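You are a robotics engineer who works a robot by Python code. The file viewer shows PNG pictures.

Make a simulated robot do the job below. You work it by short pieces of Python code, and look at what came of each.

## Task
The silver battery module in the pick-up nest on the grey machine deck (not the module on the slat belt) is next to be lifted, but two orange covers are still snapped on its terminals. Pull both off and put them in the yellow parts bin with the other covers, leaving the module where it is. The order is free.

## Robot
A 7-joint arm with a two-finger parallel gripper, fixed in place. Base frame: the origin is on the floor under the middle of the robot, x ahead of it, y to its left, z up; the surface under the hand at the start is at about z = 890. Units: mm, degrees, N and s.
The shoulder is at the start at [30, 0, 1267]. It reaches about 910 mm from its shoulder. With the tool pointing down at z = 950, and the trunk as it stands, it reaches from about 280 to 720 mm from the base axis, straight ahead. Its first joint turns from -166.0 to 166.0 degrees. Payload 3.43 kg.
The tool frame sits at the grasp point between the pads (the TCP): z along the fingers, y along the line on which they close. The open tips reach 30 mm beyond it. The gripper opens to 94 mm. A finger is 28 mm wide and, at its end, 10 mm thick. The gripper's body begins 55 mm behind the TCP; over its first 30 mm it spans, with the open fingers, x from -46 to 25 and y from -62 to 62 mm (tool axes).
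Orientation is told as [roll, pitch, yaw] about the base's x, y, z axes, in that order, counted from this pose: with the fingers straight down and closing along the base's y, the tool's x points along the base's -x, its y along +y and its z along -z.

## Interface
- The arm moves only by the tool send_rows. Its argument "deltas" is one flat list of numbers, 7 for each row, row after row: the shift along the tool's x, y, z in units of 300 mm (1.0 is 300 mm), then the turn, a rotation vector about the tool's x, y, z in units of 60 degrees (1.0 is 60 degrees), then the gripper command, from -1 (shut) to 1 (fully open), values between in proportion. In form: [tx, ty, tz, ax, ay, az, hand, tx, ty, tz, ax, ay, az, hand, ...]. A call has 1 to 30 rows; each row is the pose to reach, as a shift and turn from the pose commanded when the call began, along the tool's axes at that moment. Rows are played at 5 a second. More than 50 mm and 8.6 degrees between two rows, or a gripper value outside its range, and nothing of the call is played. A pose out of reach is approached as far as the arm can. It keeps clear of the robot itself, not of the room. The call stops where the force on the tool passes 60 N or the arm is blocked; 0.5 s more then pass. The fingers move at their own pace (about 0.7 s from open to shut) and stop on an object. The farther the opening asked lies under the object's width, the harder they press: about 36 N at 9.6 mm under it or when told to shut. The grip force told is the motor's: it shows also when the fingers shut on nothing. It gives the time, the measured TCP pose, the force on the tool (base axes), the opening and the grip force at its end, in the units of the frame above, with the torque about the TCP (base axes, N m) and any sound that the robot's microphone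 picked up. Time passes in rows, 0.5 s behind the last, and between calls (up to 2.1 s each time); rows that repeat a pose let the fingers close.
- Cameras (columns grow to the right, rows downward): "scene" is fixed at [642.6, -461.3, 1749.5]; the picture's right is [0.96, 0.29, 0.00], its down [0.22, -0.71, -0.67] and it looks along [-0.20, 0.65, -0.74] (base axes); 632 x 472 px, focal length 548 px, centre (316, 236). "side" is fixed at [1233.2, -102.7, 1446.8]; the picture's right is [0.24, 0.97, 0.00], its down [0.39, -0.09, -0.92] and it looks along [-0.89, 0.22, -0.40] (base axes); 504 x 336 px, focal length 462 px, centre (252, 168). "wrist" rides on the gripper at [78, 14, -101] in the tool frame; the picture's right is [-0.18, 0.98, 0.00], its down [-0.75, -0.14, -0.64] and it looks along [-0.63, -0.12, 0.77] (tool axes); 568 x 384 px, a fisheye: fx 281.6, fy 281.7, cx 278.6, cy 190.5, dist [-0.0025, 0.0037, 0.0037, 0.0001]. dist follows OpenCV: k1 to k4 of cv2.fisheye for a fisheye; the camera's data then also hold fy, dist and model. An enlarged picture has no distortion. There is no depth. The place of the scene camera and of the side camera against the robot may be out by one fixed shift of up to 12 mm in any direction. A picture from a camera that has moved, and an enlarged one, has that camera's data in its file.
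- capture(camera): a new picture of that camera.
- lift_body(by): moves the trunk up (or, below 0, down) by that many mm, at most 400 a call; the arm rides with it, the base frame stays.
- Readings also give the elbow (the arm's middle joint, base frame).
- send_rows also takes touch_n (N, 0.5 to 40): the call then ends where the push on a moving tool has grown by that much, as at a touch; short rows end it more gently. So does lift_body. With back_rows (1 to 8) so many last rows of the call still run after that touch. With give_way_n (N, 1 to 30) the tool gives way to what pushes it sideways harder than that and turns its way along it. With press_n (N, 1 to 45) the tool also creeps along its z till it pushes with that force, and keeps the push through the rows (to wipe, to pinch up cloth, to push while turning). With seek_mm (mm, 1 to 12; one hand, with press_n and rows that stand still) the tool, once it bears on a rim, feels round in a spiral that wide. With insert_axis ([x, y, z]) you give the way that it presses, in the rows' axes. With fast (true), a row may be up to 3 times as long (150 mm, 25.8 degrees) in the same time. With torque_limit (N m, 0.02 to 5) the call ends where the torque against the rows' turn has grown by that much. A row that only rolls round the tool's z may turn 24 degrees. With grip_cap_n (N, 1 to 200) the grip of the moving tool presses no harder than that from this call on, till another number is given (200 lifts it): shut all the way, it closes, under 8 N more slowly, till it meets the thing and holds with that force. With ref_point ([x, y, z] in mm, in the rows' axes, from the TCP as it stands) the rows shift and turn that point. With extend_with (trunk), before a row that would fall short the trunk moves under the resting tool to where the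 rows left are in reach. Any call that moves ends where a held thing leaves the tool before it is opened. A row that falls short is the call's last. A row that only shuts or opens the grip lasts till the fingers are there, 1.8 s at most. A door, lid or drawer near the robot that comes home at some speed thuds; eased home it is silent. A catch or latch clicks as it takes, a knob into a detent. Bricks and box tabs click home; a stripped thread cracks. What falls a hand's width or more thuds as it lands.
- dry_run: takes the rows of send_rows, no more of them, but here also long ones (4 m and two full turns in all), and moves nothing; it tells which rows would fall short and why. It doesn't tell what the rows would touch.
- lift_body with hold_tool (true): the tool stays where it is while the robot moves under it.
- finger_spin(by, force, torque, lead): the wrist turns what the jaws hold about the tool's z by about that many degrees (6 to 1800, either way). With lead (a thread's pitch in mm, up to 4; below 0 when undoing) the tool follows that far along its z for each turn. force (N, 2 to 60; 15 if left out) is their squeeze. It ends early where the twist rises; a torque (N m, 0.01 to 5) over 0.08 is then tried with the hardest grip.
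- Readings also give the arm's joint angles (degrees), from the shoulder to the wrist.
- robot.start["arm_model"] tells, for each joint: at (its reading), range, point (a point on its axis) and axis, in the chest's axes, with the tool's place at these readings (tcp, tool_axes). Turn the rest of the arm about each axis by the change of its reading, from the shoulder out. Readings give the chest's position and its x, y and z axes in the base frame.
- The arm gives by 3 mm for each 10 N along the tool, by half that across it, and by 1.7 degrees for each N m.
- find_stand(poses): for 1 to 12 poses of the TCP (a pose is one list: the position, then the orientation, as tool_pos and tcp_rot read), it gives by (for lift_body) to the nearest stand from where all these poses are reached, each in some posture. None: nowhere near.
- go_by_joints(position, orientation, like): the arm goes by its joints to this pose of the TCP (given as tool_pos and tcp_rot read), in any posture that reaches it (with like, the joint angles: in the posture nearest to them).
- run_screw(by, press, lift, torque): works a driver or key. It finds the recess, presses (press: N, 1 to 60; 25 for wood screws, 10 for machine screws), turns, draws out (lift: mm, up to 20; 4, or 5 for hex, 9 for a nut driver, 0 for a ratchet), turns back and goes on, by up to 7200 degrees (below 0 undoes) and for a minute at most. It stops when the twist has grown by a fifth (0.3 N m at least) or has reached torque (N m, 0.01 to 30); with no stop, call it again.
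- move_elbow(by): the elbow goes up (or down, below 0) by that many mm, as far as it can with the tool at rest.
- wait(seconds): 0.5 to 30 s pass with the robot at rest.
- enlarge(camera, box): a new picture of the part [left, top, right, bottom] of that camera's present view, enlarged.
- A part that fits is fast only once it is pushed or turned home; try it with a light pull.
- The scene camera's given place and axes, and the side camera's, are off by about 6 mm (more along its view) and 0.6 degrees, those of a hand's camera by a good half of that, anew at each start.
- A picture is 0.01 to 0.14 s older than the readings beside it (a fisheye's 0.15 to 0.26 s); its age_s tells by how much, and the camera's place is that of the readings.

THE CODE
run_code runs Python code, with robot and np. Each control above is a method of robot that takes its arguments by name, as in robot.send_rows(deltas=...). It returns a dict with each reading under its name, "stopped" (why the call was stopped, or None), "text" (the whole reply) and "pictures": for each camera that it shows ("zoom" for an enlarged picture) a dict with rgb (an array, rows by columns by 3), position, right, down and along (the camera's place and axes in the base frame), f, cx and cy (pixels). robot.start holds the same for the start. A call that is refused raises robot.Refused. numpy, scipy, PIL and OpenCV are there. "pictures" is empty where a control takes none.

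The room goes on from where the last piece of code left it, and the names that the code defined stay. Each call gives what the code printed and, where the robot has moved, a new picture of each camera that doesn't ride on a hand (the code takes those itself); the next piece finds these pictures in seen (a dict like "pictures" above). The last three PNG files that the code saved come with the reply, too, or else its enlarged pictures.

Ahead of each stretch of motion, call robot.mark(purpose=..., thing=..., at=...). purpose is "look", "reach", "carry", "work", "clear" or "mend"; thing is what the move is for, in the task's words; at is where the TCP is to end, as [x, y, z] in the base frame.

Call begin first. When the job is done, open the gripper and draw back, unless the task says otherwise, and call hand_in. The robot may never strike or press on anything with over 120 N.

Request:
begin()

```text
The code runs in /workdir/runs/start0.
time: 0.0
tool_pos: [400.7, -185.9, 1308.3]
tcp_rot: [-0.1, 0.1, 0.0]
force: [-0.5, -0.6, 0.1]
wrist_torque: [-0.02, 0.01, 0.01]
finger_gap: 94.0
finger_force: 0.0
joint angles: [19.0, 9.0, -8.3, 105.9, 1.4, 65.2, -27.8]
elbow: [116.9, -36.4, 1620.3]
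trunk travel left (down, up): [-276.0, 314.0]
chest position: [-0.3, 0.3, 1266.4]
chest axes: [[1.0, 0.0004, -0.0002], [-0.0004, 1.0, 0.0001], [0.0002, -0.0001, 1.0]]
at 0 s; pictures: scene, side
```

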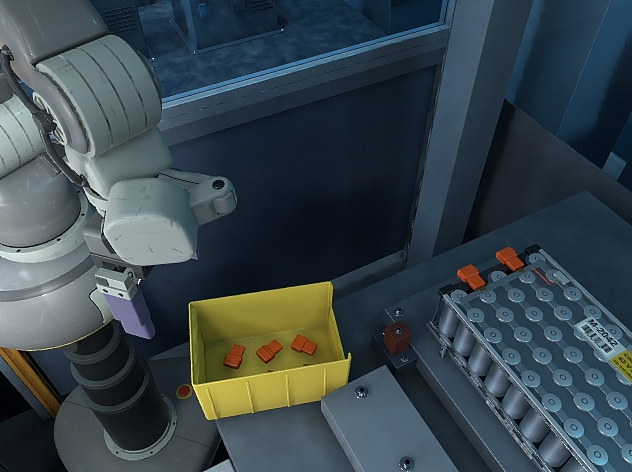

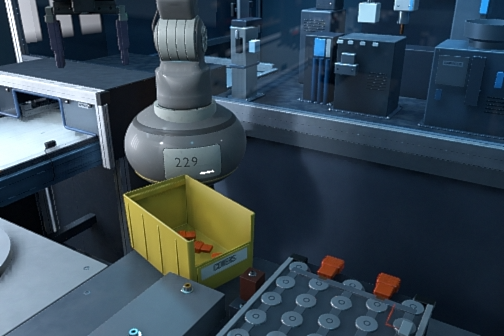

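```python
from PIL import Image
print({k:(v if k not in('pictures',) else list(v)) for k,v in robot.start.items()})
P=robot.start['pictures']
for k,v in P.items(): print(k,{a:b for a,b in v.items() if a!='rgb'})
z1=robot.enlarge(camera='scene',box=[440,230,550,312])['pictures']['zoom']
z2=robot.enlarge(camera='side',box=[300,240,420,320])['pictures']['zoom']
w=robot.capture(camera='wrist')['pictures']['wrist']
for n,z in (('z1',z1),('z2',z2),('w',w)):
    Image.fromarray(z['rgb']).save(n+'.png'); print(n,z['rgb'].shape,{a:b for a,b in z.items() if a!='rgb'})
```

```text
{'stopped': None, 'text': 'time: 0.0\ntool_pos: [400.7, -185.9, 1308.3]\ntcp_rot: [-0.1, 0.1, 0.0]\nforce: [-0.5, -0.6, 0.1]\nwrist_torque: [-0.02, 0.01, 0.01]\nfinger_gap: 94.0\nfinger_force: 0.0\njoint angles: [19.0, 9.0, -8.3, 105.9, 1.4, 65.2, -27.8]\nelbow: [116.9, -36.4, 1620.3]\ntrunk travel left (down, up): [-276.0, 314.0]\nchest position: [-0.3, 0.3, 1266.4]\nchest axes: [[1.0, 0.0004, -0.0002], [-0.0004, 1.0, 0.0001], [0.0002, -0.0001, 1.0]]', 'time': 0.0, 'tool_pos': [400.7, -185.9, 1308.3], 'tcp_rot': [-0.1, 0.1, 0.0], 'force': [-0.5, -0.6, 0.1], 'wrist_torque': [-0.02, 0.01, 0.01], 'finger_gap': 94.0, 'finger_force': 0.0, 'joint angles': [19.0, 9.0, -8.3, 105.9, 1.4, 65.2, -27.8], 'elbow': [116.9, -36.4, 1620.3], 'trunk travel left (down, up)': [-276.0, 314.0], 'chest position': [-0.3, 0.3, 1266.4], 'chest axes': [[1.0, 0.0004, -0.0002], [-0.0004, 1.0, 0.0001], [0.0002, -0.0001, 1.0]], 'pictures': ['scene', 'wrist', 'side'], 'arm_model': {'at': [19.02, 8.98, -8.27, 105.92, 1.41, 65.19, -27.8], 'range': [[-164.0, 164.0], [-84.0, 118.0], [-147.0, 147.0], [2.0, 147.0], [-164.0, 164.0], [-115.0, 115.0], [-172.0, 172.0]], 'point': [[29.8, 0.1, -165.4], [29.8, 0.1, 0.2], [45.9, -5.5, 108.1], [116.4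, -35.5, 354.0], [217.1, -87.5, 343.0], [400.6, -184.1, 247.1], [400.6, -184.2, 177.1]], 'axis': [[0.0002, -0.0001, -1.0], [0.3259, 0.9454, 0.0], [0.1475, -0.0508, 0.9878], [0.4568, 0.8893, -0.0224], [0.8032, -0.4231, -0.4194], [0.466, 0.8848, -0.0001], [0.0001, -0.0002, -1.0]], 'slides': [False, False, False, False, False, False, False], 'tcp': [400.6, -184.2, 42.1], 'tool_axes': [[-1.0, -0.0004, -0.0001], [-0.0004, 1.0, -0.0002], [0.0001, -0.0002, -1.0]]}}
scene {'position': array([ 642.6, -461.3, 1749.5]), 'right': array([0.9558, 0.2942, 0.    ]), 'down': array([ 0.2171, -0.7053, -0.6748]), 'along': array([-0.1985,  0.645 , -0.738 ]), 'f': 547.8, 'cx': 316.0, 'cy': 236.0, 'age_s': 0.049}
wrist {'position': array([ 323.7, -169.7, 1408.4]), 'right': array([ 1.852e-01,  9.827e-01, -3.000e-04]), 'down': array([ 0.7536, -0.1419,  0.6419]), 'along': array([ 0.6307, -0.1191, -0.7668]), 'f': 281.6, 'cx': 278.6, 'cy': 190.5, 'fy': 281.7, 'dist': array([-0.0025,  0.0037,  0.0037,  0.0001]), 'model': 'fisheye', 'age_s': 0.183}
side {'position': array([1233.2, -102.7, 1446.8]), 'right': array([0.2353, 0.9719, 0.    ]), 'down': array([ 0.392 , -0.0949, -0.915 ]), 'along': array([-0.8894,  0.2153, -0.4034]), 'f': 461.6, 'cx': 252.0, 'cy': 168.0, 'age_s': 0.059}
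z1 (472, 632, 3) {'position': array([ 642.6, -461.3, 1749.5]), 'right': array([0.9558, 0.2942, 0.    ]), 'down': array([ 0.2171, -0.7053, -0.6748]), 'along': array([-0.1985,  0.645 , -0.738 ]), 'f': 3147.6, 'cx': -712.4, 'cy': 34.9, 'age_s': 0.049}
z2 (336, 504, 3) {'position': array([1233.2, -102.7, 1446.8]), 'right': array([0.2353, 0.9719, 0.    ]), 'down': array([ 0.392 , -0.0949, -0.915 ]), 'along': array([-0.8894,  0.2153, -0.4034]), 'f': 1938.6, 'cx': -201.6, 'cy': -302.4, 'age_s': 0.059}
w (384, 568, 3) {'position': array([ 323.7, -169.7, 1408.4]), 'right': array([ 1.852e-01,  9.827e-01, -3.000e-04]), 'down': array([ 0.7536, -0.1419,  0.6419]), 'along': array([ 0.6307, -0.1191, -0.7668]), 'f': 281.6, 'cx': 278.6, 'cy': 190.5, 'fy': 281.7, 'dist': array([-0.0025,  0.0037,  0.0037,  0.0001]), 'model': 'fisheye', 'age_s': 0.183}
at 0 s; pictures: z1.png, z2.png, w.png
```

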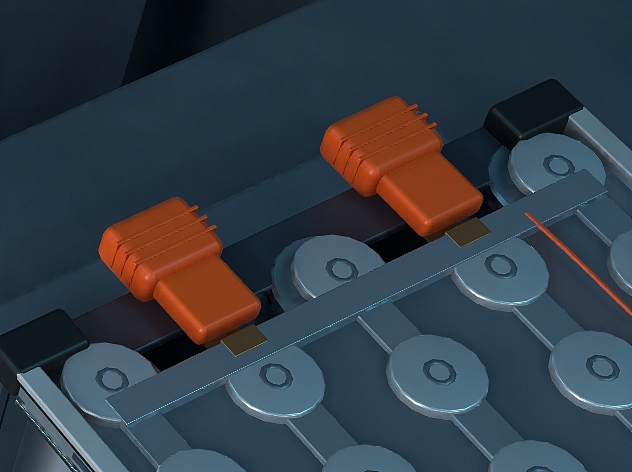

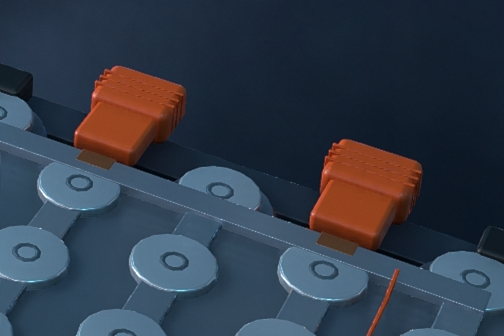

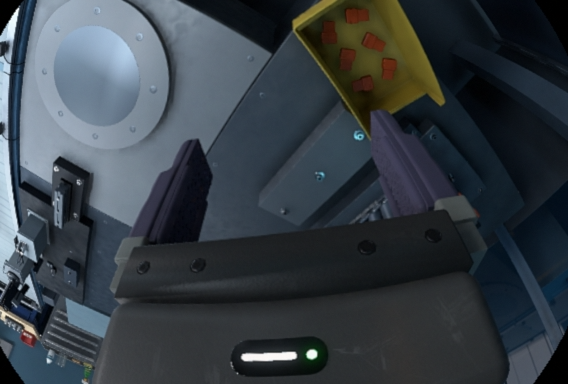

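```python
def sv(z,n,s=1,g=1.0):
    im=z['rgb'].astype(float)/255
    im=(im**g*255).astype(np.uint8)
    I=Image.fromarray(im)
    if s!=1: I=I.resize((int(I.width*s),int(I.height*s)),Image.LANCZOS)
    I.save(n+'.png')
def enl(c,box):
    return robot.enlarge(camera=c,box=box)['pictures']['zoom']
z3=enl('scene',[215,310,325,392]); sv(z3,'z3',1.5,.7)
z4=enl('wrist',[310,0,430,100]); sv(z4,'z4',1.5,.7)
z5=enl('side',[160,215,244,271]); sv(z5,'z5',1.5,.7)
```

```text
at 0 s; pictures: z3.png, z4.png, z5.png
```

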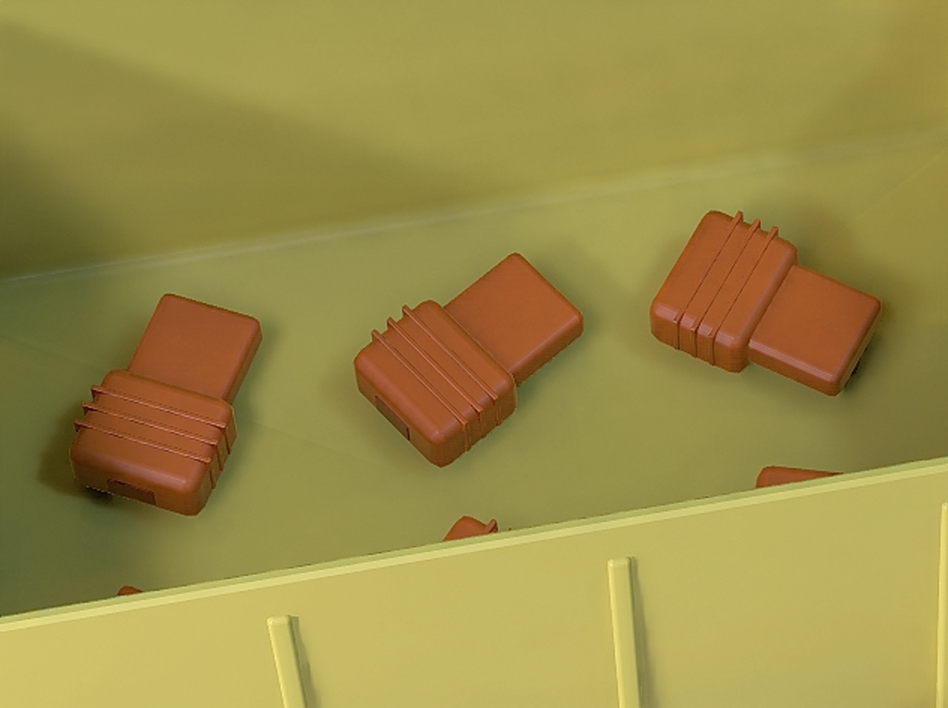

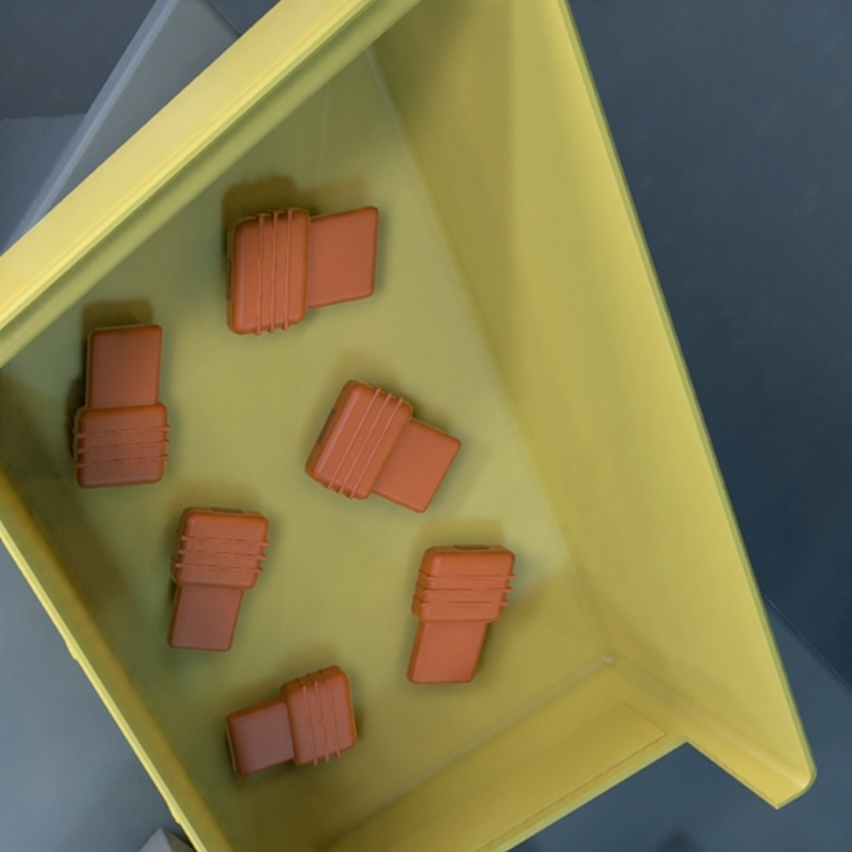

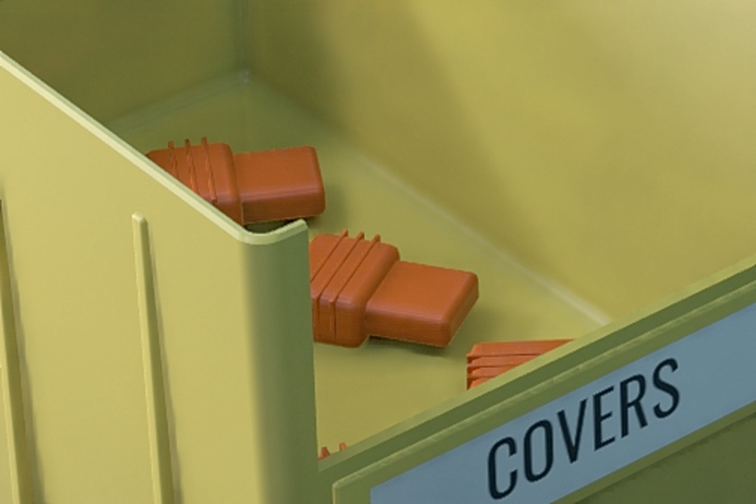

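```python
A1=enl('scene',[448,257,498,295]); sv(A1,'a1',1.5,.7)
A2=enl('side',[306,250,356,284]); sv(A2,'a2',2,.7)
B1=enl('scene',[486,240,536,278]); 
B2=enl('side',[362,268,412,302]); 
O=enl('scene',[380,180,632,472]); sv(O,'o',1.8,.7)
for z in (A1,A2,B1,B2,O): print(z['rgb'].shape,z['f'],z['cx'],z['cy'])
```

```text
(472, 632, 3) 6804.8 -1634.1 -260.8
(336, 504, 3) 4561.5 -528.7 -810.4
(472, 632, 3) 6804.8 -2106.1 -49.7
(336, 504, 3) 4561.5 -1082.1 -988.2
(472, 632, 3) 885.6 121.2 90.5
at 0 s; pictures: a1.png, a2.png, o.png
```

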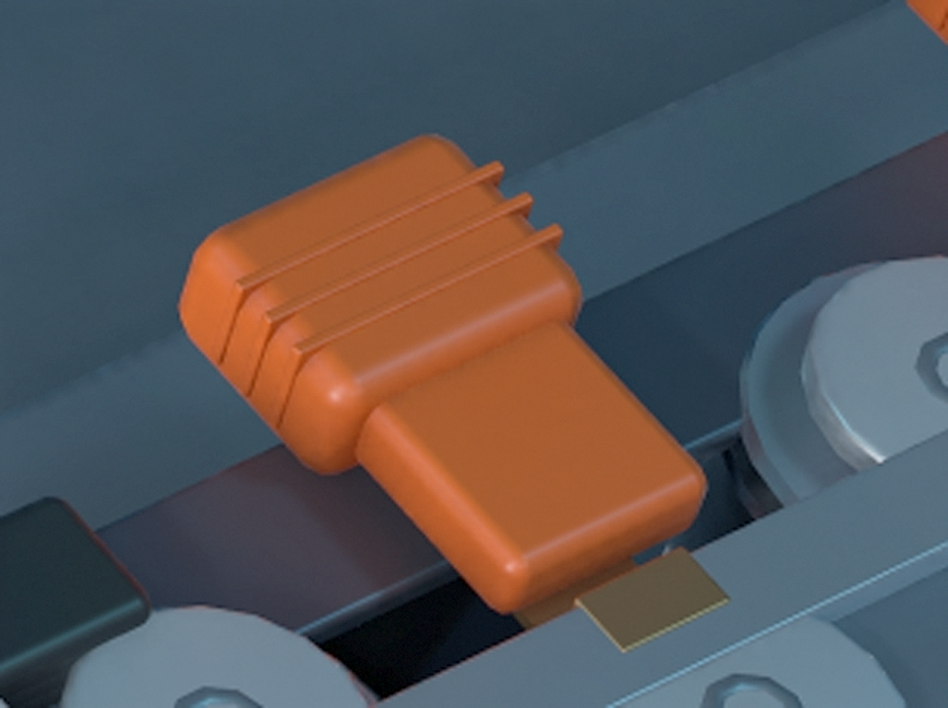

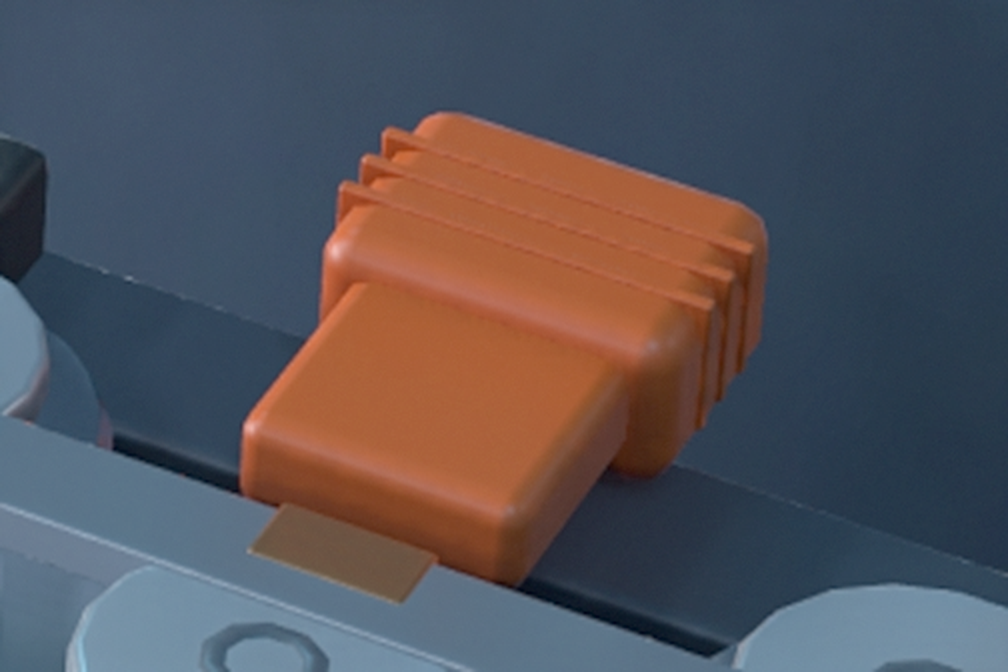

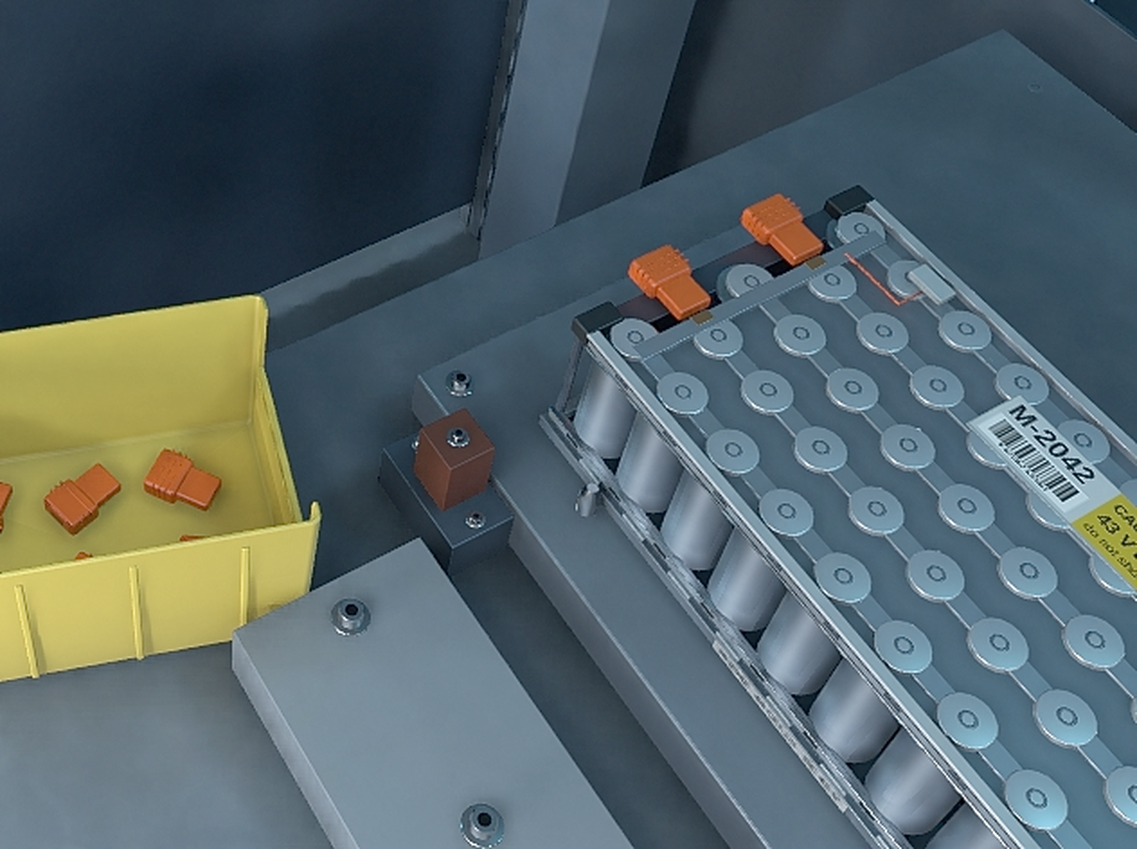

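```python
sv(B1,'b1',1.5,.7); sv(B2,'b2',2,.7)
O2=enl('side',[100,160,460,336]); sv(O2,'o2',2,.7)
```

```text
at 0 s; pictures: b1.png, b2.png, o2.png
```

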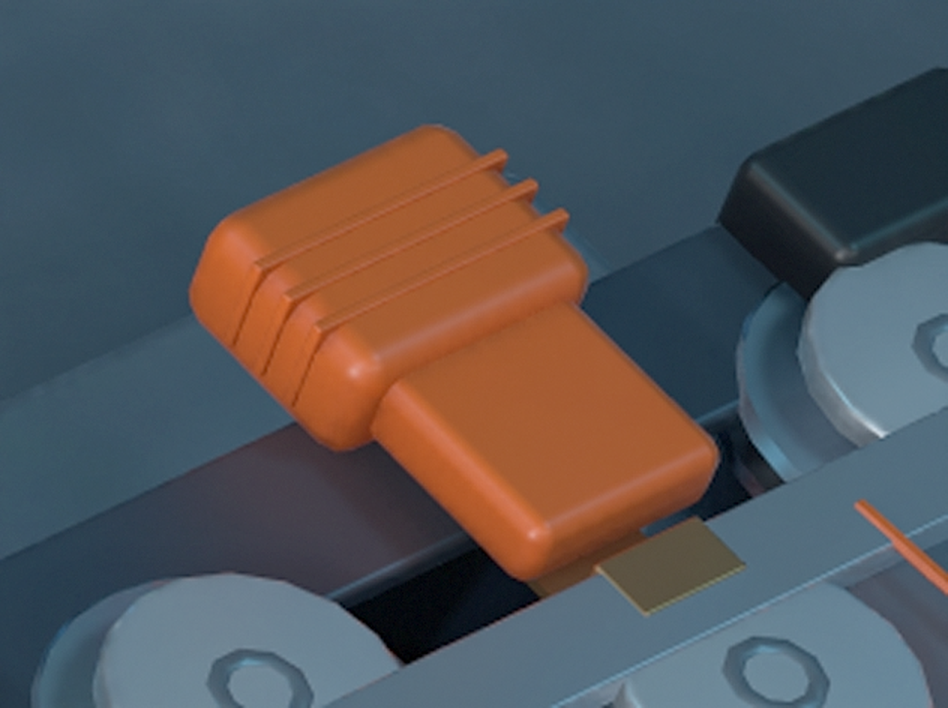

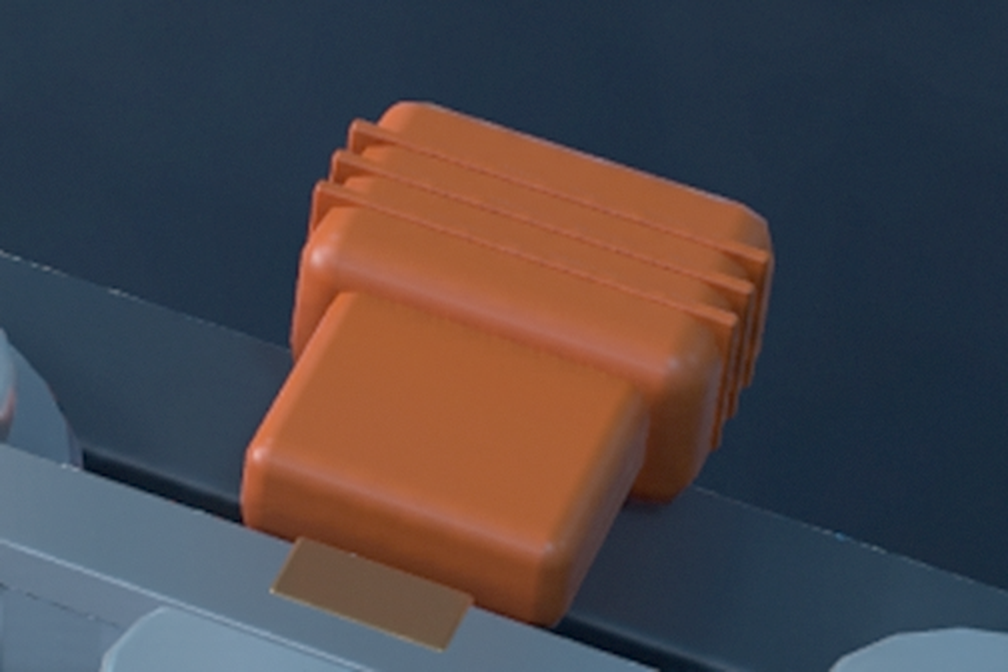

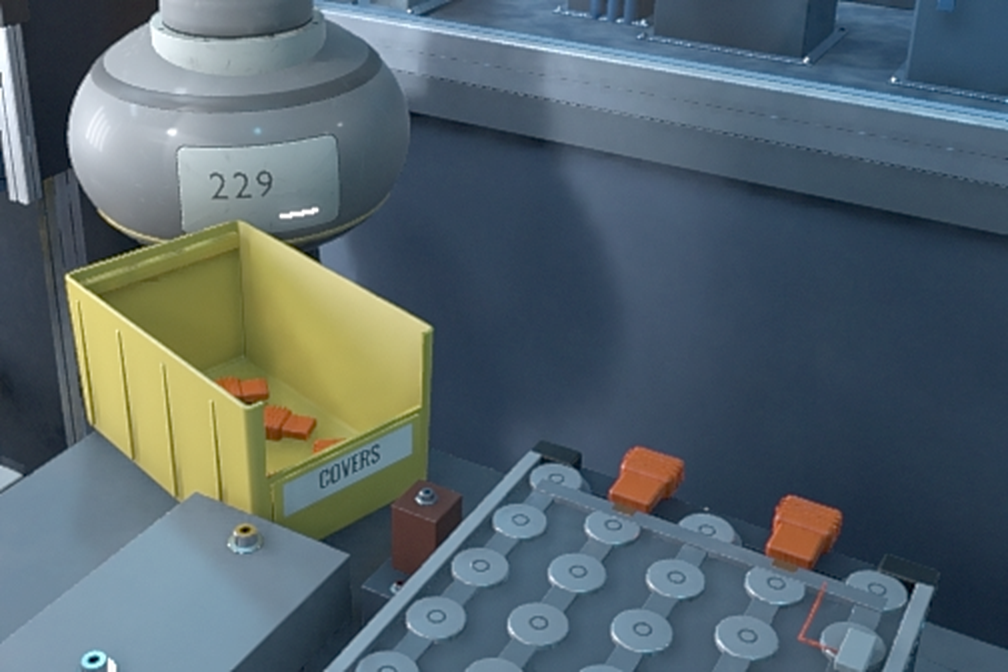

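```python
np.set_printoptions(precision=1,suppress=True)
def ray(c,u,v,s=1):
    u=u/s;v=v/s
    d=c['along']+c['right']*(u-c['cx'])/c['f']+c['down']*(v-c['cy'])/c['f']
    return np.array(c['position']),d/np.linalg.norm(d)
def tri(*rs):
    A=np.zeros((3,3));b=np.zeros(3)
    for p,d in rs:
        M=np.eye(3)-np.outer(d,d);A+=M;b+=M@p
    x=np.linalg.solve(A,b)
    return x,[round(float(np.linalg.norm(np.cross(x-p,d))),1) for p,d in rs]
def onz(r,z):
    p,d=r;return p+d*(z-p[2])/d[2]
def proj(c,X,s=1):
    q=np.array(X)-c['position'];z=q@c['along']
    return np.array([c['cx']+c['f']*(q@c['right'])/z,c['cy']+c['f']*(q@c['down'])/z])*s
PA={'r1L':((240,286),(387,128)),'r2L':((269,317),(366,155)),'r3L':((298,349),(344,182)),
    'r1R':((500,162),(752,246)),'r2R':((529,194),(732,273)),'r3R':((559,226),(712,301)),
    't1':((575,601),(286,504)),'t2':((682,548),(438,556)),'t3':((729,598),(402,601)),'t4':((624,651),(249,550)),}
PB={'r1L':((257,264),(355,120)),'r2L':((288,296),(338,150)),'r3L':((319,328),(320,181)),
    'r1R':((503,150),(768,254)),'r2R':((534,180),(752,285)),'r3R':((565,210),(736,317)),
    't1':((596,567),(299,538)),'t2':((696,517),(473,597)),'t3':((746,565),(445,650)),'t4':((647,614),(271,591)),}
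XA={};XB={}
for k,(a,b) in PA.items():
    XA[k],e=tri(ray(A1,*a,1.5),ray(A2,*b,2));print('A',k,XA[k],e)
for k,(a,b) in PB.items():
    XB[k],e=tri(ray(B1,*a,1.5),ray(B2,*b,2));print('B',k,XB[k],e)
sc,sd=P['scene'],P['side']
for n,a,b in (('backfar',(189,303),(238,222)),('backnear',(193,385),(67,275)),('frontfar',(331,282),(431,328)),('frontnear',(349,359),(252,406))):
    print(n,tri(ray(sc,*a),ray(O2,*b,2)))
print('bolt',tri(ray(O,458,435,1.8),ray(O2,426,492,2)))
print('bolt2',tri(ray(O,351,609,1.8),ray(O2,245,531,2)))
```

```text
A r1L [ 703.1  137.8 1053.1] [1.6, 1.6]
A r2L [ 706.   135.1 1053.1] [1.6, 1.6]
A r3L [ 708.8  132.2 1053.1] [1.6, 1.6]
A r1R [ 723.3  158.4 1053.1] [1.7, 1.7]
A r2R [ 726.1  155.5 1053.1] [1.7, 1.7]
A r3R [ 729.   152.7 1053.1] [1.7, 1.7]
A t1 [ 735.5  117.7 1046. ] [1.6, 1.6]
A t2 [ 743.7  126.  1046.1] [1.6, 1.6]
A t3 [ 748.   121.5 1046.3] [1.7, 1.7]
A t4 [ 740.   113.2 1046.3] [1.7, 1.7]
B r1L [ 760.4  195.9 1053. ] [1.8, 1.8]
B r2L [ 763.3  192.9 1053. ] [1.7, 1.7]
B r3L [ 766.2  190.  1053. ] [1.6, 1.6]
B r1R [ 780.6  216.5 1052.8] [1.8, 1.8]
B r2R [ 783.5  213.6 1052.9] [1.7, 1.7]
B r3R [ 786.4  210.7 1052.9] [1.7, 1.7]
B t1 [ 792.9  175.4 1046. ] [1.7, 1.7]
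B t2 [ 801.1  183.9 1046. ] [1.7, 1.7]
B t3 [ 805.5  179.4 1046.1] [1.8, 1.8]
B t4 [ 797.5  171.1 1046.1] [1.8, 1.8]
backfar (array([ 293.4,  -26.9, 1019.8]), [1.6, 1.6])
backnear (array([ 364. , -157.4, 1023. ]), [1.2, 1.2])
frontfar (array([ 502.3,   79. , 1024.1]), [1.5, 1.5])
frontnear (array([ 567.2,  -48.7, 1021.8]), [0.0, 0.0])
bolt (array([627.2,  45.3, 987.2]), [1.4, 1.4])
bolt2 (array([593.4, -57.9, 953. ]), [2.2, 2.2])
at 0 s; pictures: none, as the robot has not moved
```

```python
G1=enl('scene',[60,160,280,350]); sv(G1,'g1',1.5,.7)
G2=enl('side',[20,0,150,80]); sv(G2,'g2',2,.6)
sv(w,'w',2,.55)
```

```text
at 0 s; pictures: g1.png, g2.png, w.png
```

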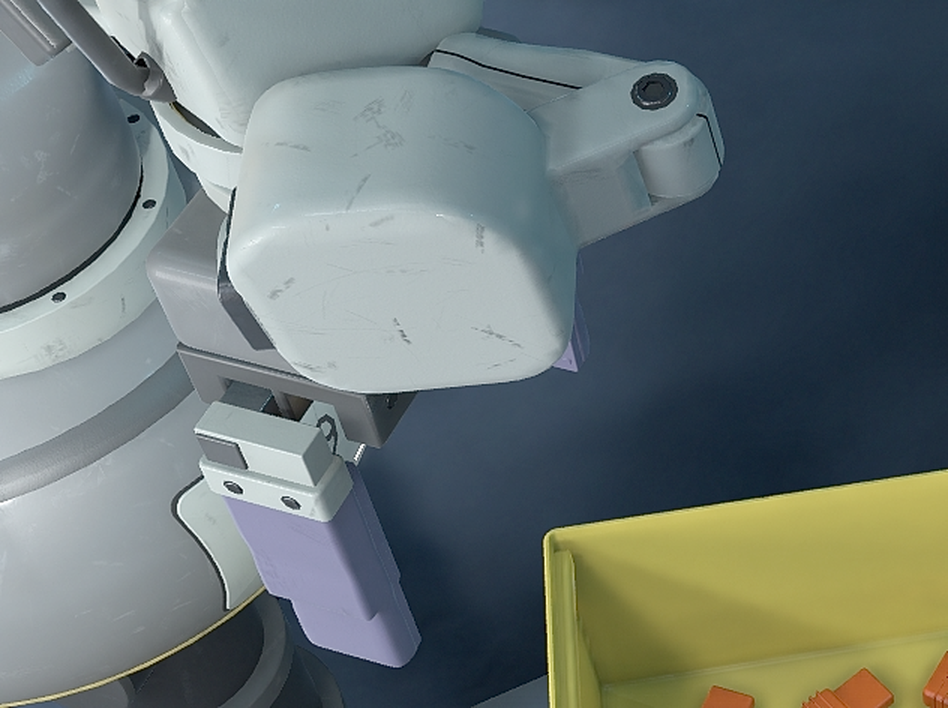

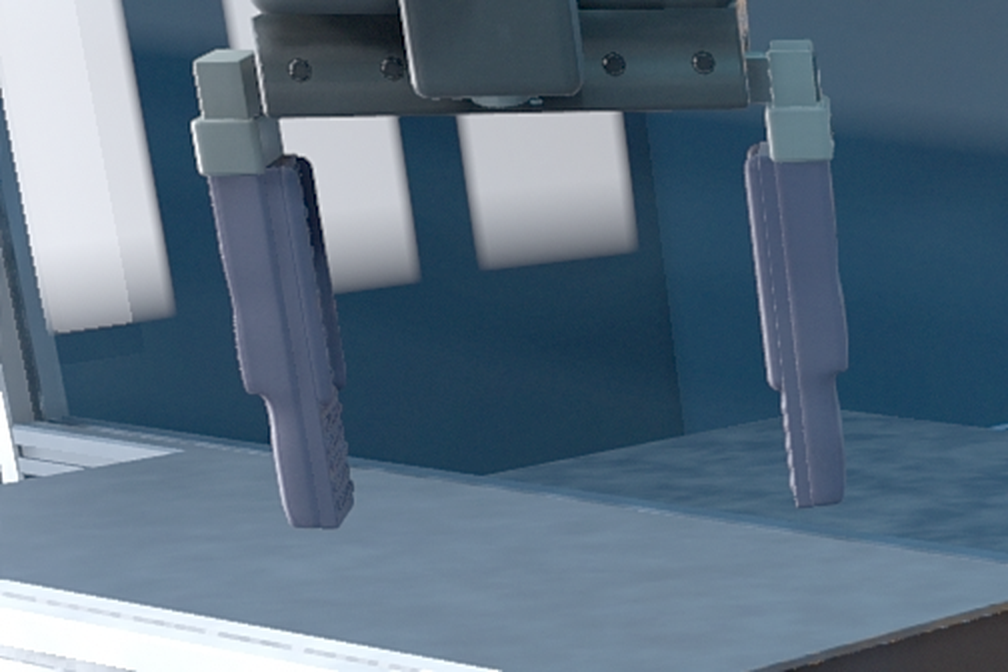

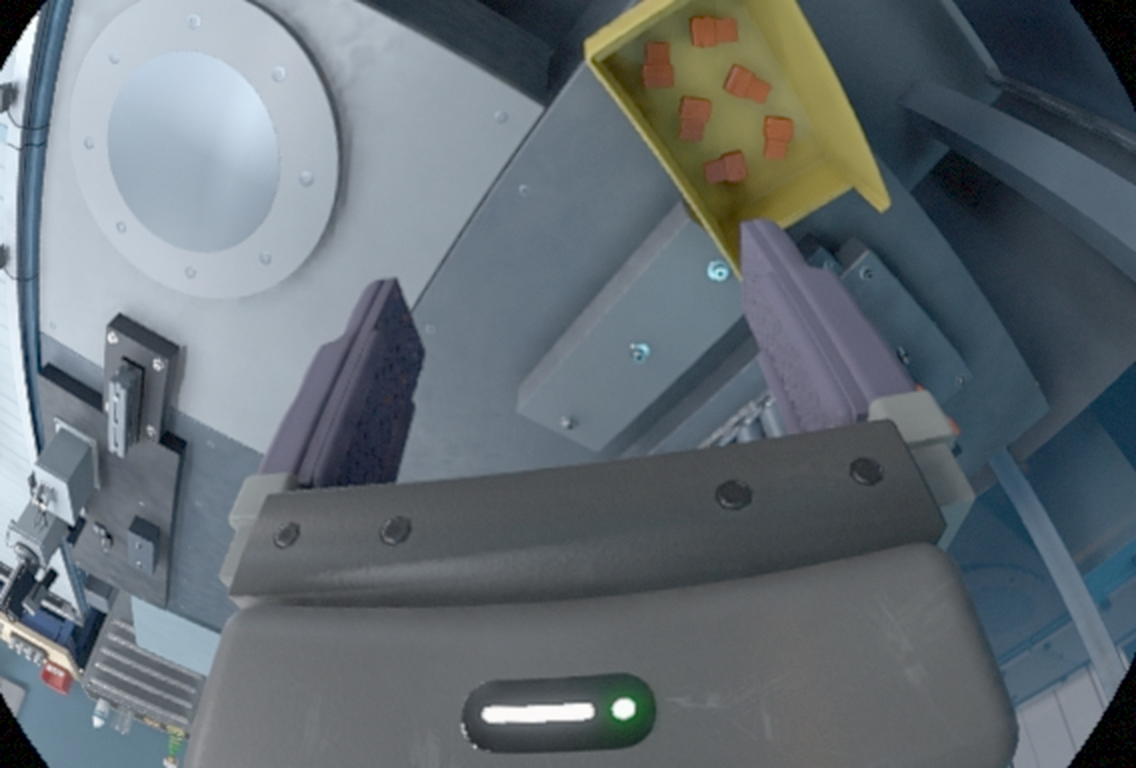

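```python
sv(sc,'sc',2,.55); sv(sd,'sd',2.5,.55)
W2=enl('wrist',[110,80,490,300]); sv(W2,'w2',2,.55); print({a:b for a,b in W2.items() if a!='rgb'},W2['rgb'].shape)
```

```text
{'position': array([ 323.7, -169.7, 1408.4]), 'right': array([ 0.2,  1. , -0. ]), 'down': array([ 0.8, -0.1,  0.6]), 'along': array([ 0.6, -0.1, -0.8]), 'f': 328.8, 'cx': 238.9, 'cy': 284.7, 'age_s': 0.183} (568, 568, 3)
at 0 s; pictures: sc.png, sd.png, w2.png
```

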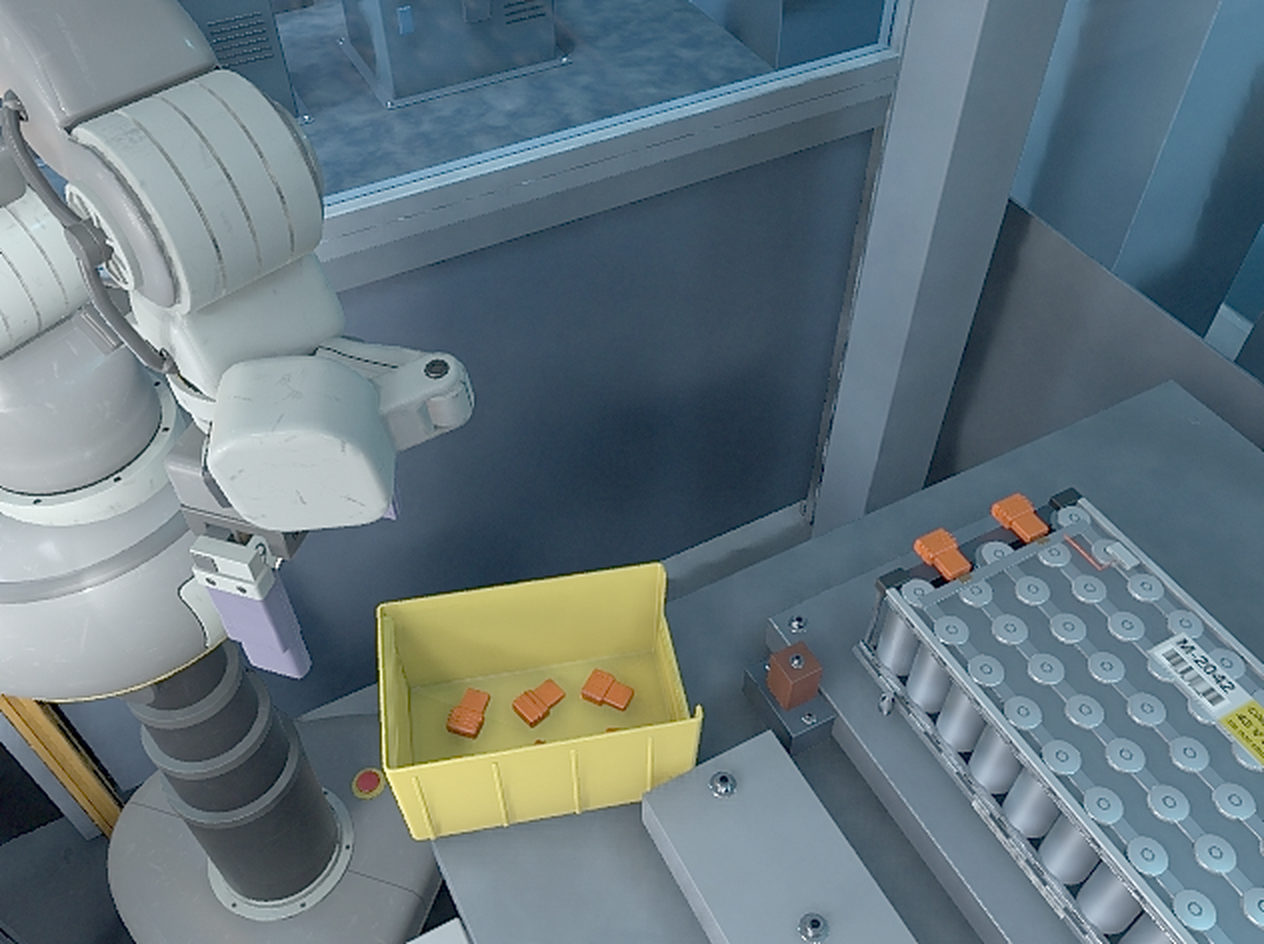

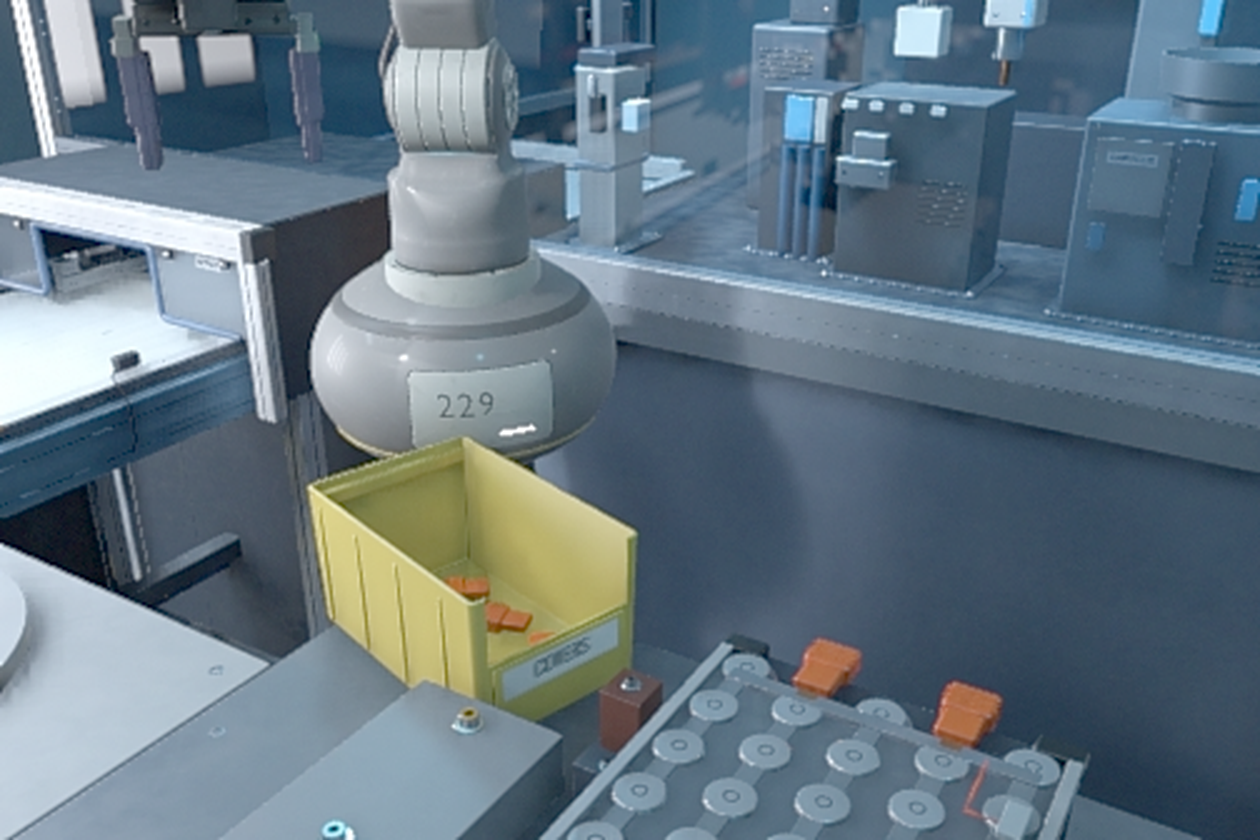

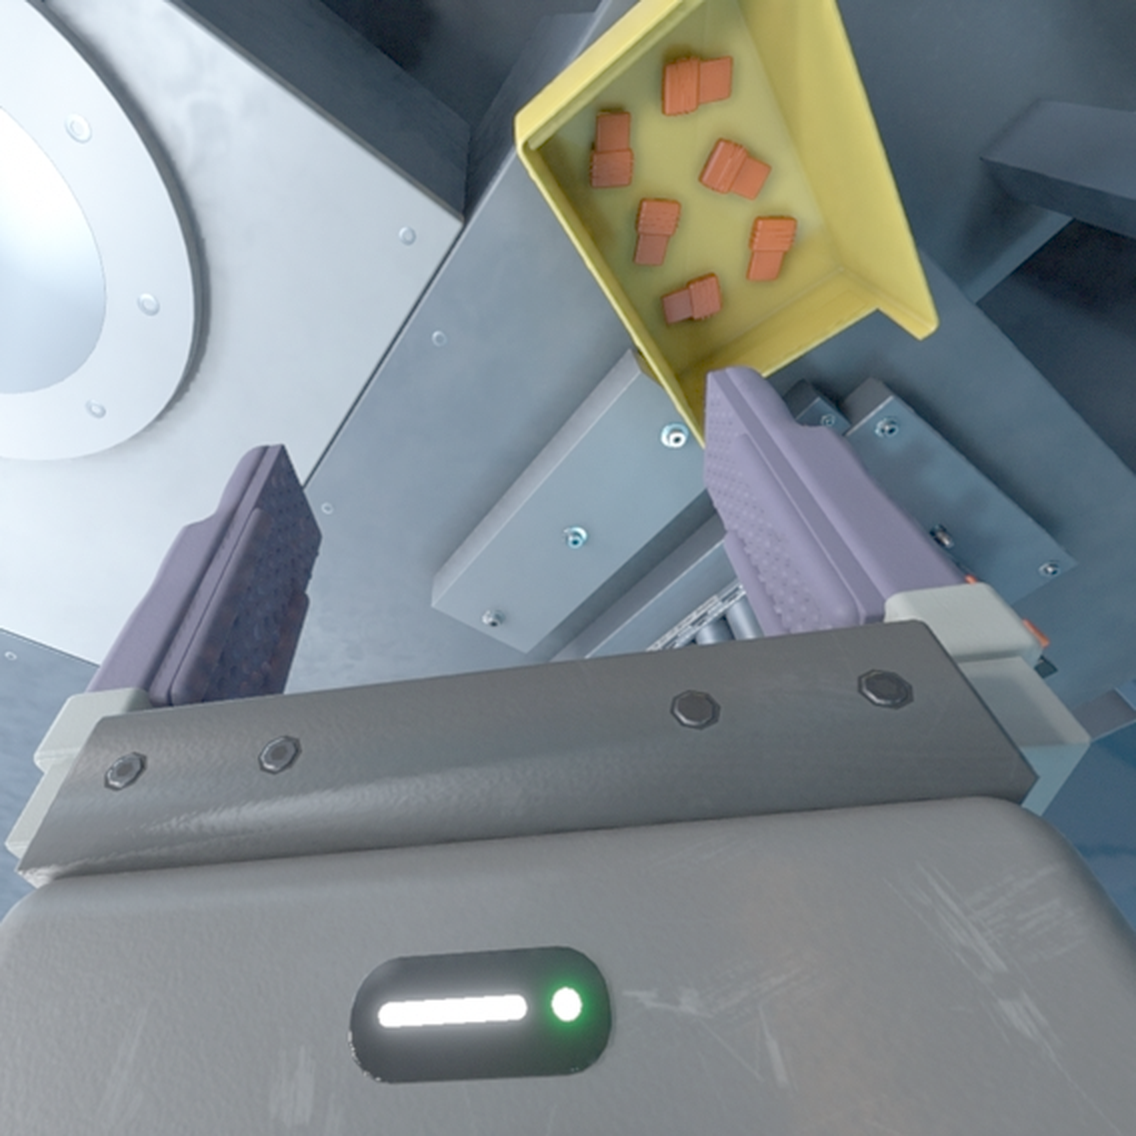

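```python
from scipy.spatial.transform import Rotation as Ro, Slerp
R0=np.diag([-1.,1,-1])
def R_of(rpy): return Ro.from_euler('xyz',rpy,degrees=True).as_matrix()@R0
def rpy_of(R): return Ro.from_matrix(R@R0).as_euler('xyz',degrees=True)
p0=np.array(robot.start['tool_pos']);Rs=R_of(robot.start['tcp_rot'])
for sy in(-1,1):
  for sx in(-1,1):
    for yy in (47,57):
      X=p0+Rs@np.array([14*sx,yy*sy,30]);print(sx,sy*yy,'G1',proj(G1,X,1.5),'G2',proj(G2,X,2),'W2',proj(W2,X,2))
print('post',tri(ray(sc,808,520,2),ray(W2,985,158,2)))
print('bolt2',tri(ray(O,351,609,1.8),ray(O2,245,531,2),ray(W2,677,438,2)), proj(W2,[593.4,-57.9,953],2))
print('frontfar',proj(W2,[502.3,79,1024.1],2),'backnear',proj(W2,[364,-157.4,1023],2))
print('deck corner',onz(ray(sc,1172,381,2),890),onz(ray(sc,668,600,2),890))
wv=np.array([np.cos(np.radians(45.3)),np.sin(np.radians(45.3)),0]);uv=np.array([wv[1],-wv[0],0]);ez=np.array([0,0,1.])
def Rg(th,ph=0): return Ro.from_euler('z',-44.7,degrees=True).as_matrix()@Ro.from_euler('x',ph,degrees=True).as_matrix()@Ro.from_euler('y',-th,degrees=True).as_matrix()@R0
cA=np.array([716,145.3,1047]);cB=np.array([773.4,203.2,1047])
for n,c in(('A',cA),('B',cB)):
  for ph in (0,8):
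    for th in(0,10,20,30,40,50,60,70,80,90):
        R=Rg(th,ph);p=c-R[:,2]*22
        try:
            r=robot.find_stand(poses=[list(p)+list(rpy_of(R))]);print(n,th,ph,p,r['text'][:150].replace('\n',' '))
        except robot.Refused as e: print(n,th,ph,'ref',e)
```

```text
-1 -47 G1 [448.6 689. ] G2 [311.1 583.1] W2 [296.9 545.6]
-1 -57 G1 [430.4 720.8] G2 [261.5 585.4] W2 [259.2 551.4]
1 -47 G1 [354.2 662. ] G2 [328.1 555.9] W2 [251.9 448.4]
1 -57 G1 [335.1 693.2] G2 [280.1 558.1] W2 [210.1 455.7]
-1 47 G1 [600.1 423.1] G2 [764.3 561.8] W2 [679.5 486.3]
-1 57 G1 [614.4 398. ] G2 [811.1 559.6] W2 [723.5 479.5]
1 47 G1 [513.8 401.3] G2 [766.9 535.9] W2 [680.7 373.5]
1 57 G1 [528.9 376.6] G2 [812.3 533.9] W2 [730.5 364.8]
post (array([555.7, 342.6, 712.7]), [79.2, 79.2])
bolt2 (array([594.8, -60.7, 954.8]), [4.2, 1.9, 4.2]) [685.7 433. ]
frontfar [961.1 312.8] backnear [518.3 119.1]
deck corner [963.4 608.2 890. ] [493.5 140.9 890. ]
A 0 0 [ 716.   145.3 1069. ] by: None
A 10 0 [ 713.3  148.  1068.7] by: None
A 20 0 [ 710.7  150.6 1067.7] by: 0.0
A 30 0 [ 708.2  153.  1066.1] by: 0.0
A 40 0 [ 705.9  155.2 1063.9] by: 0.0
A 50 0 [ 704.   157.2 1061.1] by: 0.0
A 60 0 [ 702.5  158.7 1058. ] by: -100.0
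A 70 0 [ 701.3  159.8 1054.5] by: -100.0
A 80 0 [ 700.6  160.5 1050.8] by: -100.0
solution.py:74: UserWarning: Gimbal lock detected. Setting third angle to zero since it is not possible to uniquely determine all angles.
A 90 0 [ 700.4  160.8 1047. ] by: -200.0
A 0 8 [ 713.8  143.1 1068.8] by: None
A 10 8 [ 711.2  145.8 1068.5] by: 0.0
A 20 8 [ 708.6  148.5 1067.5] by: 0.0
A 30 8 [ 706.3  151.2 1065.9] by: 0.0
A 40 8 [ 704.3  153.6 1063.7] by: 0.0
A 50 8 [ 702.6  155.8 1061. ] by: 0.0
A 60 8 [ 701.4  157.6 1057.9] by: -100.0
A 70 8 [ 700.6  159.1 1054.5] by: -100.0
A 80 8 [ 700.2  160.2 1050.8] by: -100.0
A 90 8 [ 700.4  160.8 1047. ] by: -200.0
B 0 0 [ 773.4  203.2 1069. ] by: None
B 10 0 [ 770.7  205.9 1068.7] by: None
B 20 0 [ 768.1  208.5 1067.7] by: None
B 30 0 [ 765.6  210.9 1066.1] by: None
B 40 0 [ 763.3  213.1 1063.9] by: None
B 50 0 [ 761.4  215.1 1061.1] by: None
B 60 0 [ 759.9  216.6 1058. ] by: None
B 70 0 [ 758.7  217.7 1054.5] by: None
B 80 0 [ 758.   218.4 1050.8] by: None
B 90 0 [ 757.8  218.7 1047. ] by: None
B 0 8 [ 771.2  201.  1068.8] by: None
B 10 8 [ 768.6  203.7 1068.5] by: None
B 20 8 [ 766.   206.4 1067.5] by: None
B 30 8 [ 763.7  209.1 1065.9] by: None
B 40 8 [ 761.7  211.5 1063.7] by: None
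B 50 8 [ 760.   213.7 1061. ] by: None
B 60 8 [ 758.8  215.5 1057.9] by: None
B 70 8 [ 758.   217.  1054.5] by: None
B 80 8 [ 757.6  218.1 1050.8] by: None
B 90 8 [ 757.8  218.7 1047. ] by: None
at 0 s; pictures: scene, side
```

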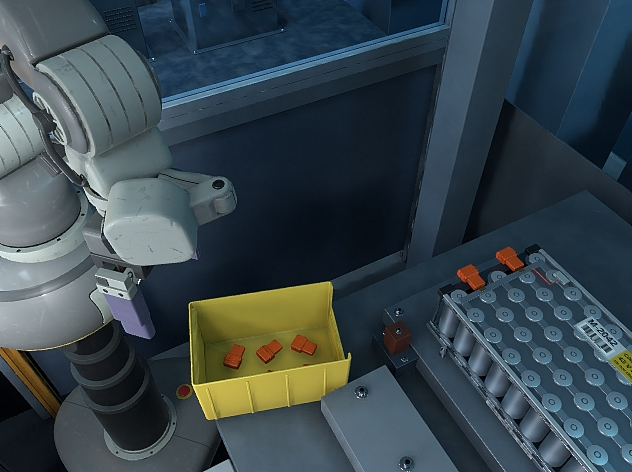

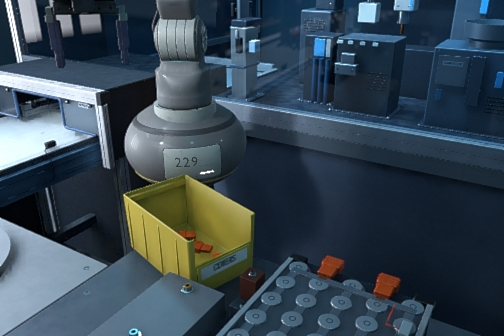

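```python
am=robot.start['arm_model']
q_at=np.array(am['at']);PT=np.array(am['point']);AX=np.array(am['axis']);AX/=np.linalg.norm(AX,axis=1)[:,None]
def fk(q,chest=np.array([-0.3,0.3,1266.4])):
    R=np.eye(3);t=np.zeros(3);pts=[]
    for i in range(7):
        pts.append(R@PT[i]+t+chest)
        Ri=Ro.from_rotvec(AX[i]*np.radians(q[i]-q_at[i])).as_matrix()
        t=t+R@(PT[i]-Ri@PT[i]);R=R@Ri
    return R@np.array(am['tcp'])+t+chest,R@np.array(am['tool_axes']).T,np.array(pts)
for q4 in(2,10,15,20,25,30,35,40,50,60):
    p,R,pts=fk([0,0,0,q4,0,0,0]);print(q4,np.linalg.norm(pts[5]-pts[1]).round(1))
print(fk([0,0,0,0,0,0,0]))
F1=enl('scene',[100,290,170,345]); sv(F1,'f1',1.5,.7)
F2=enl('side',[40,25,140,80]); sv(F2,'f2',2,.6)
F3=enl('wrist',[150,90,420,200]); sv(F3,'f3',2,.6)
print(tri(ray(G1,403,667,1.5),ray(G2,290,527,2)), p0+Rs@np.array([-14,-57,30]))
```

```text
2 701.2
10 703.9
15 703.8
20 702.4
25 699.7
30 695.6
35 690.2
40 683.5
50 666.2
60 643.9
(array([  29.5,    0.4, 2171.6]), array([[ 1., -0., -0.],
       [ 0.,  1.,  0.],
       [ 0., -0.,  1.]]), array([[  29.5,    0.4, 1101. ],
       [  29.5,    0.4, 1266.6],
       [  29.5,    0.4, 1375.8],
       [  67. ,    0.4, 1630.7],
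       [  29.4,    0.4, 1738.1],
       [  29.5,    0.5, 1966.6],
       [  29.5,    0.4, 2036.6]]))
(array([ 405.6, -236.3, 1289. ]), [0.6, 0.6]) [ 414.6 -243.  1278.4]
at 0 s; pictures: f1.png, f2.png, f3.png
```

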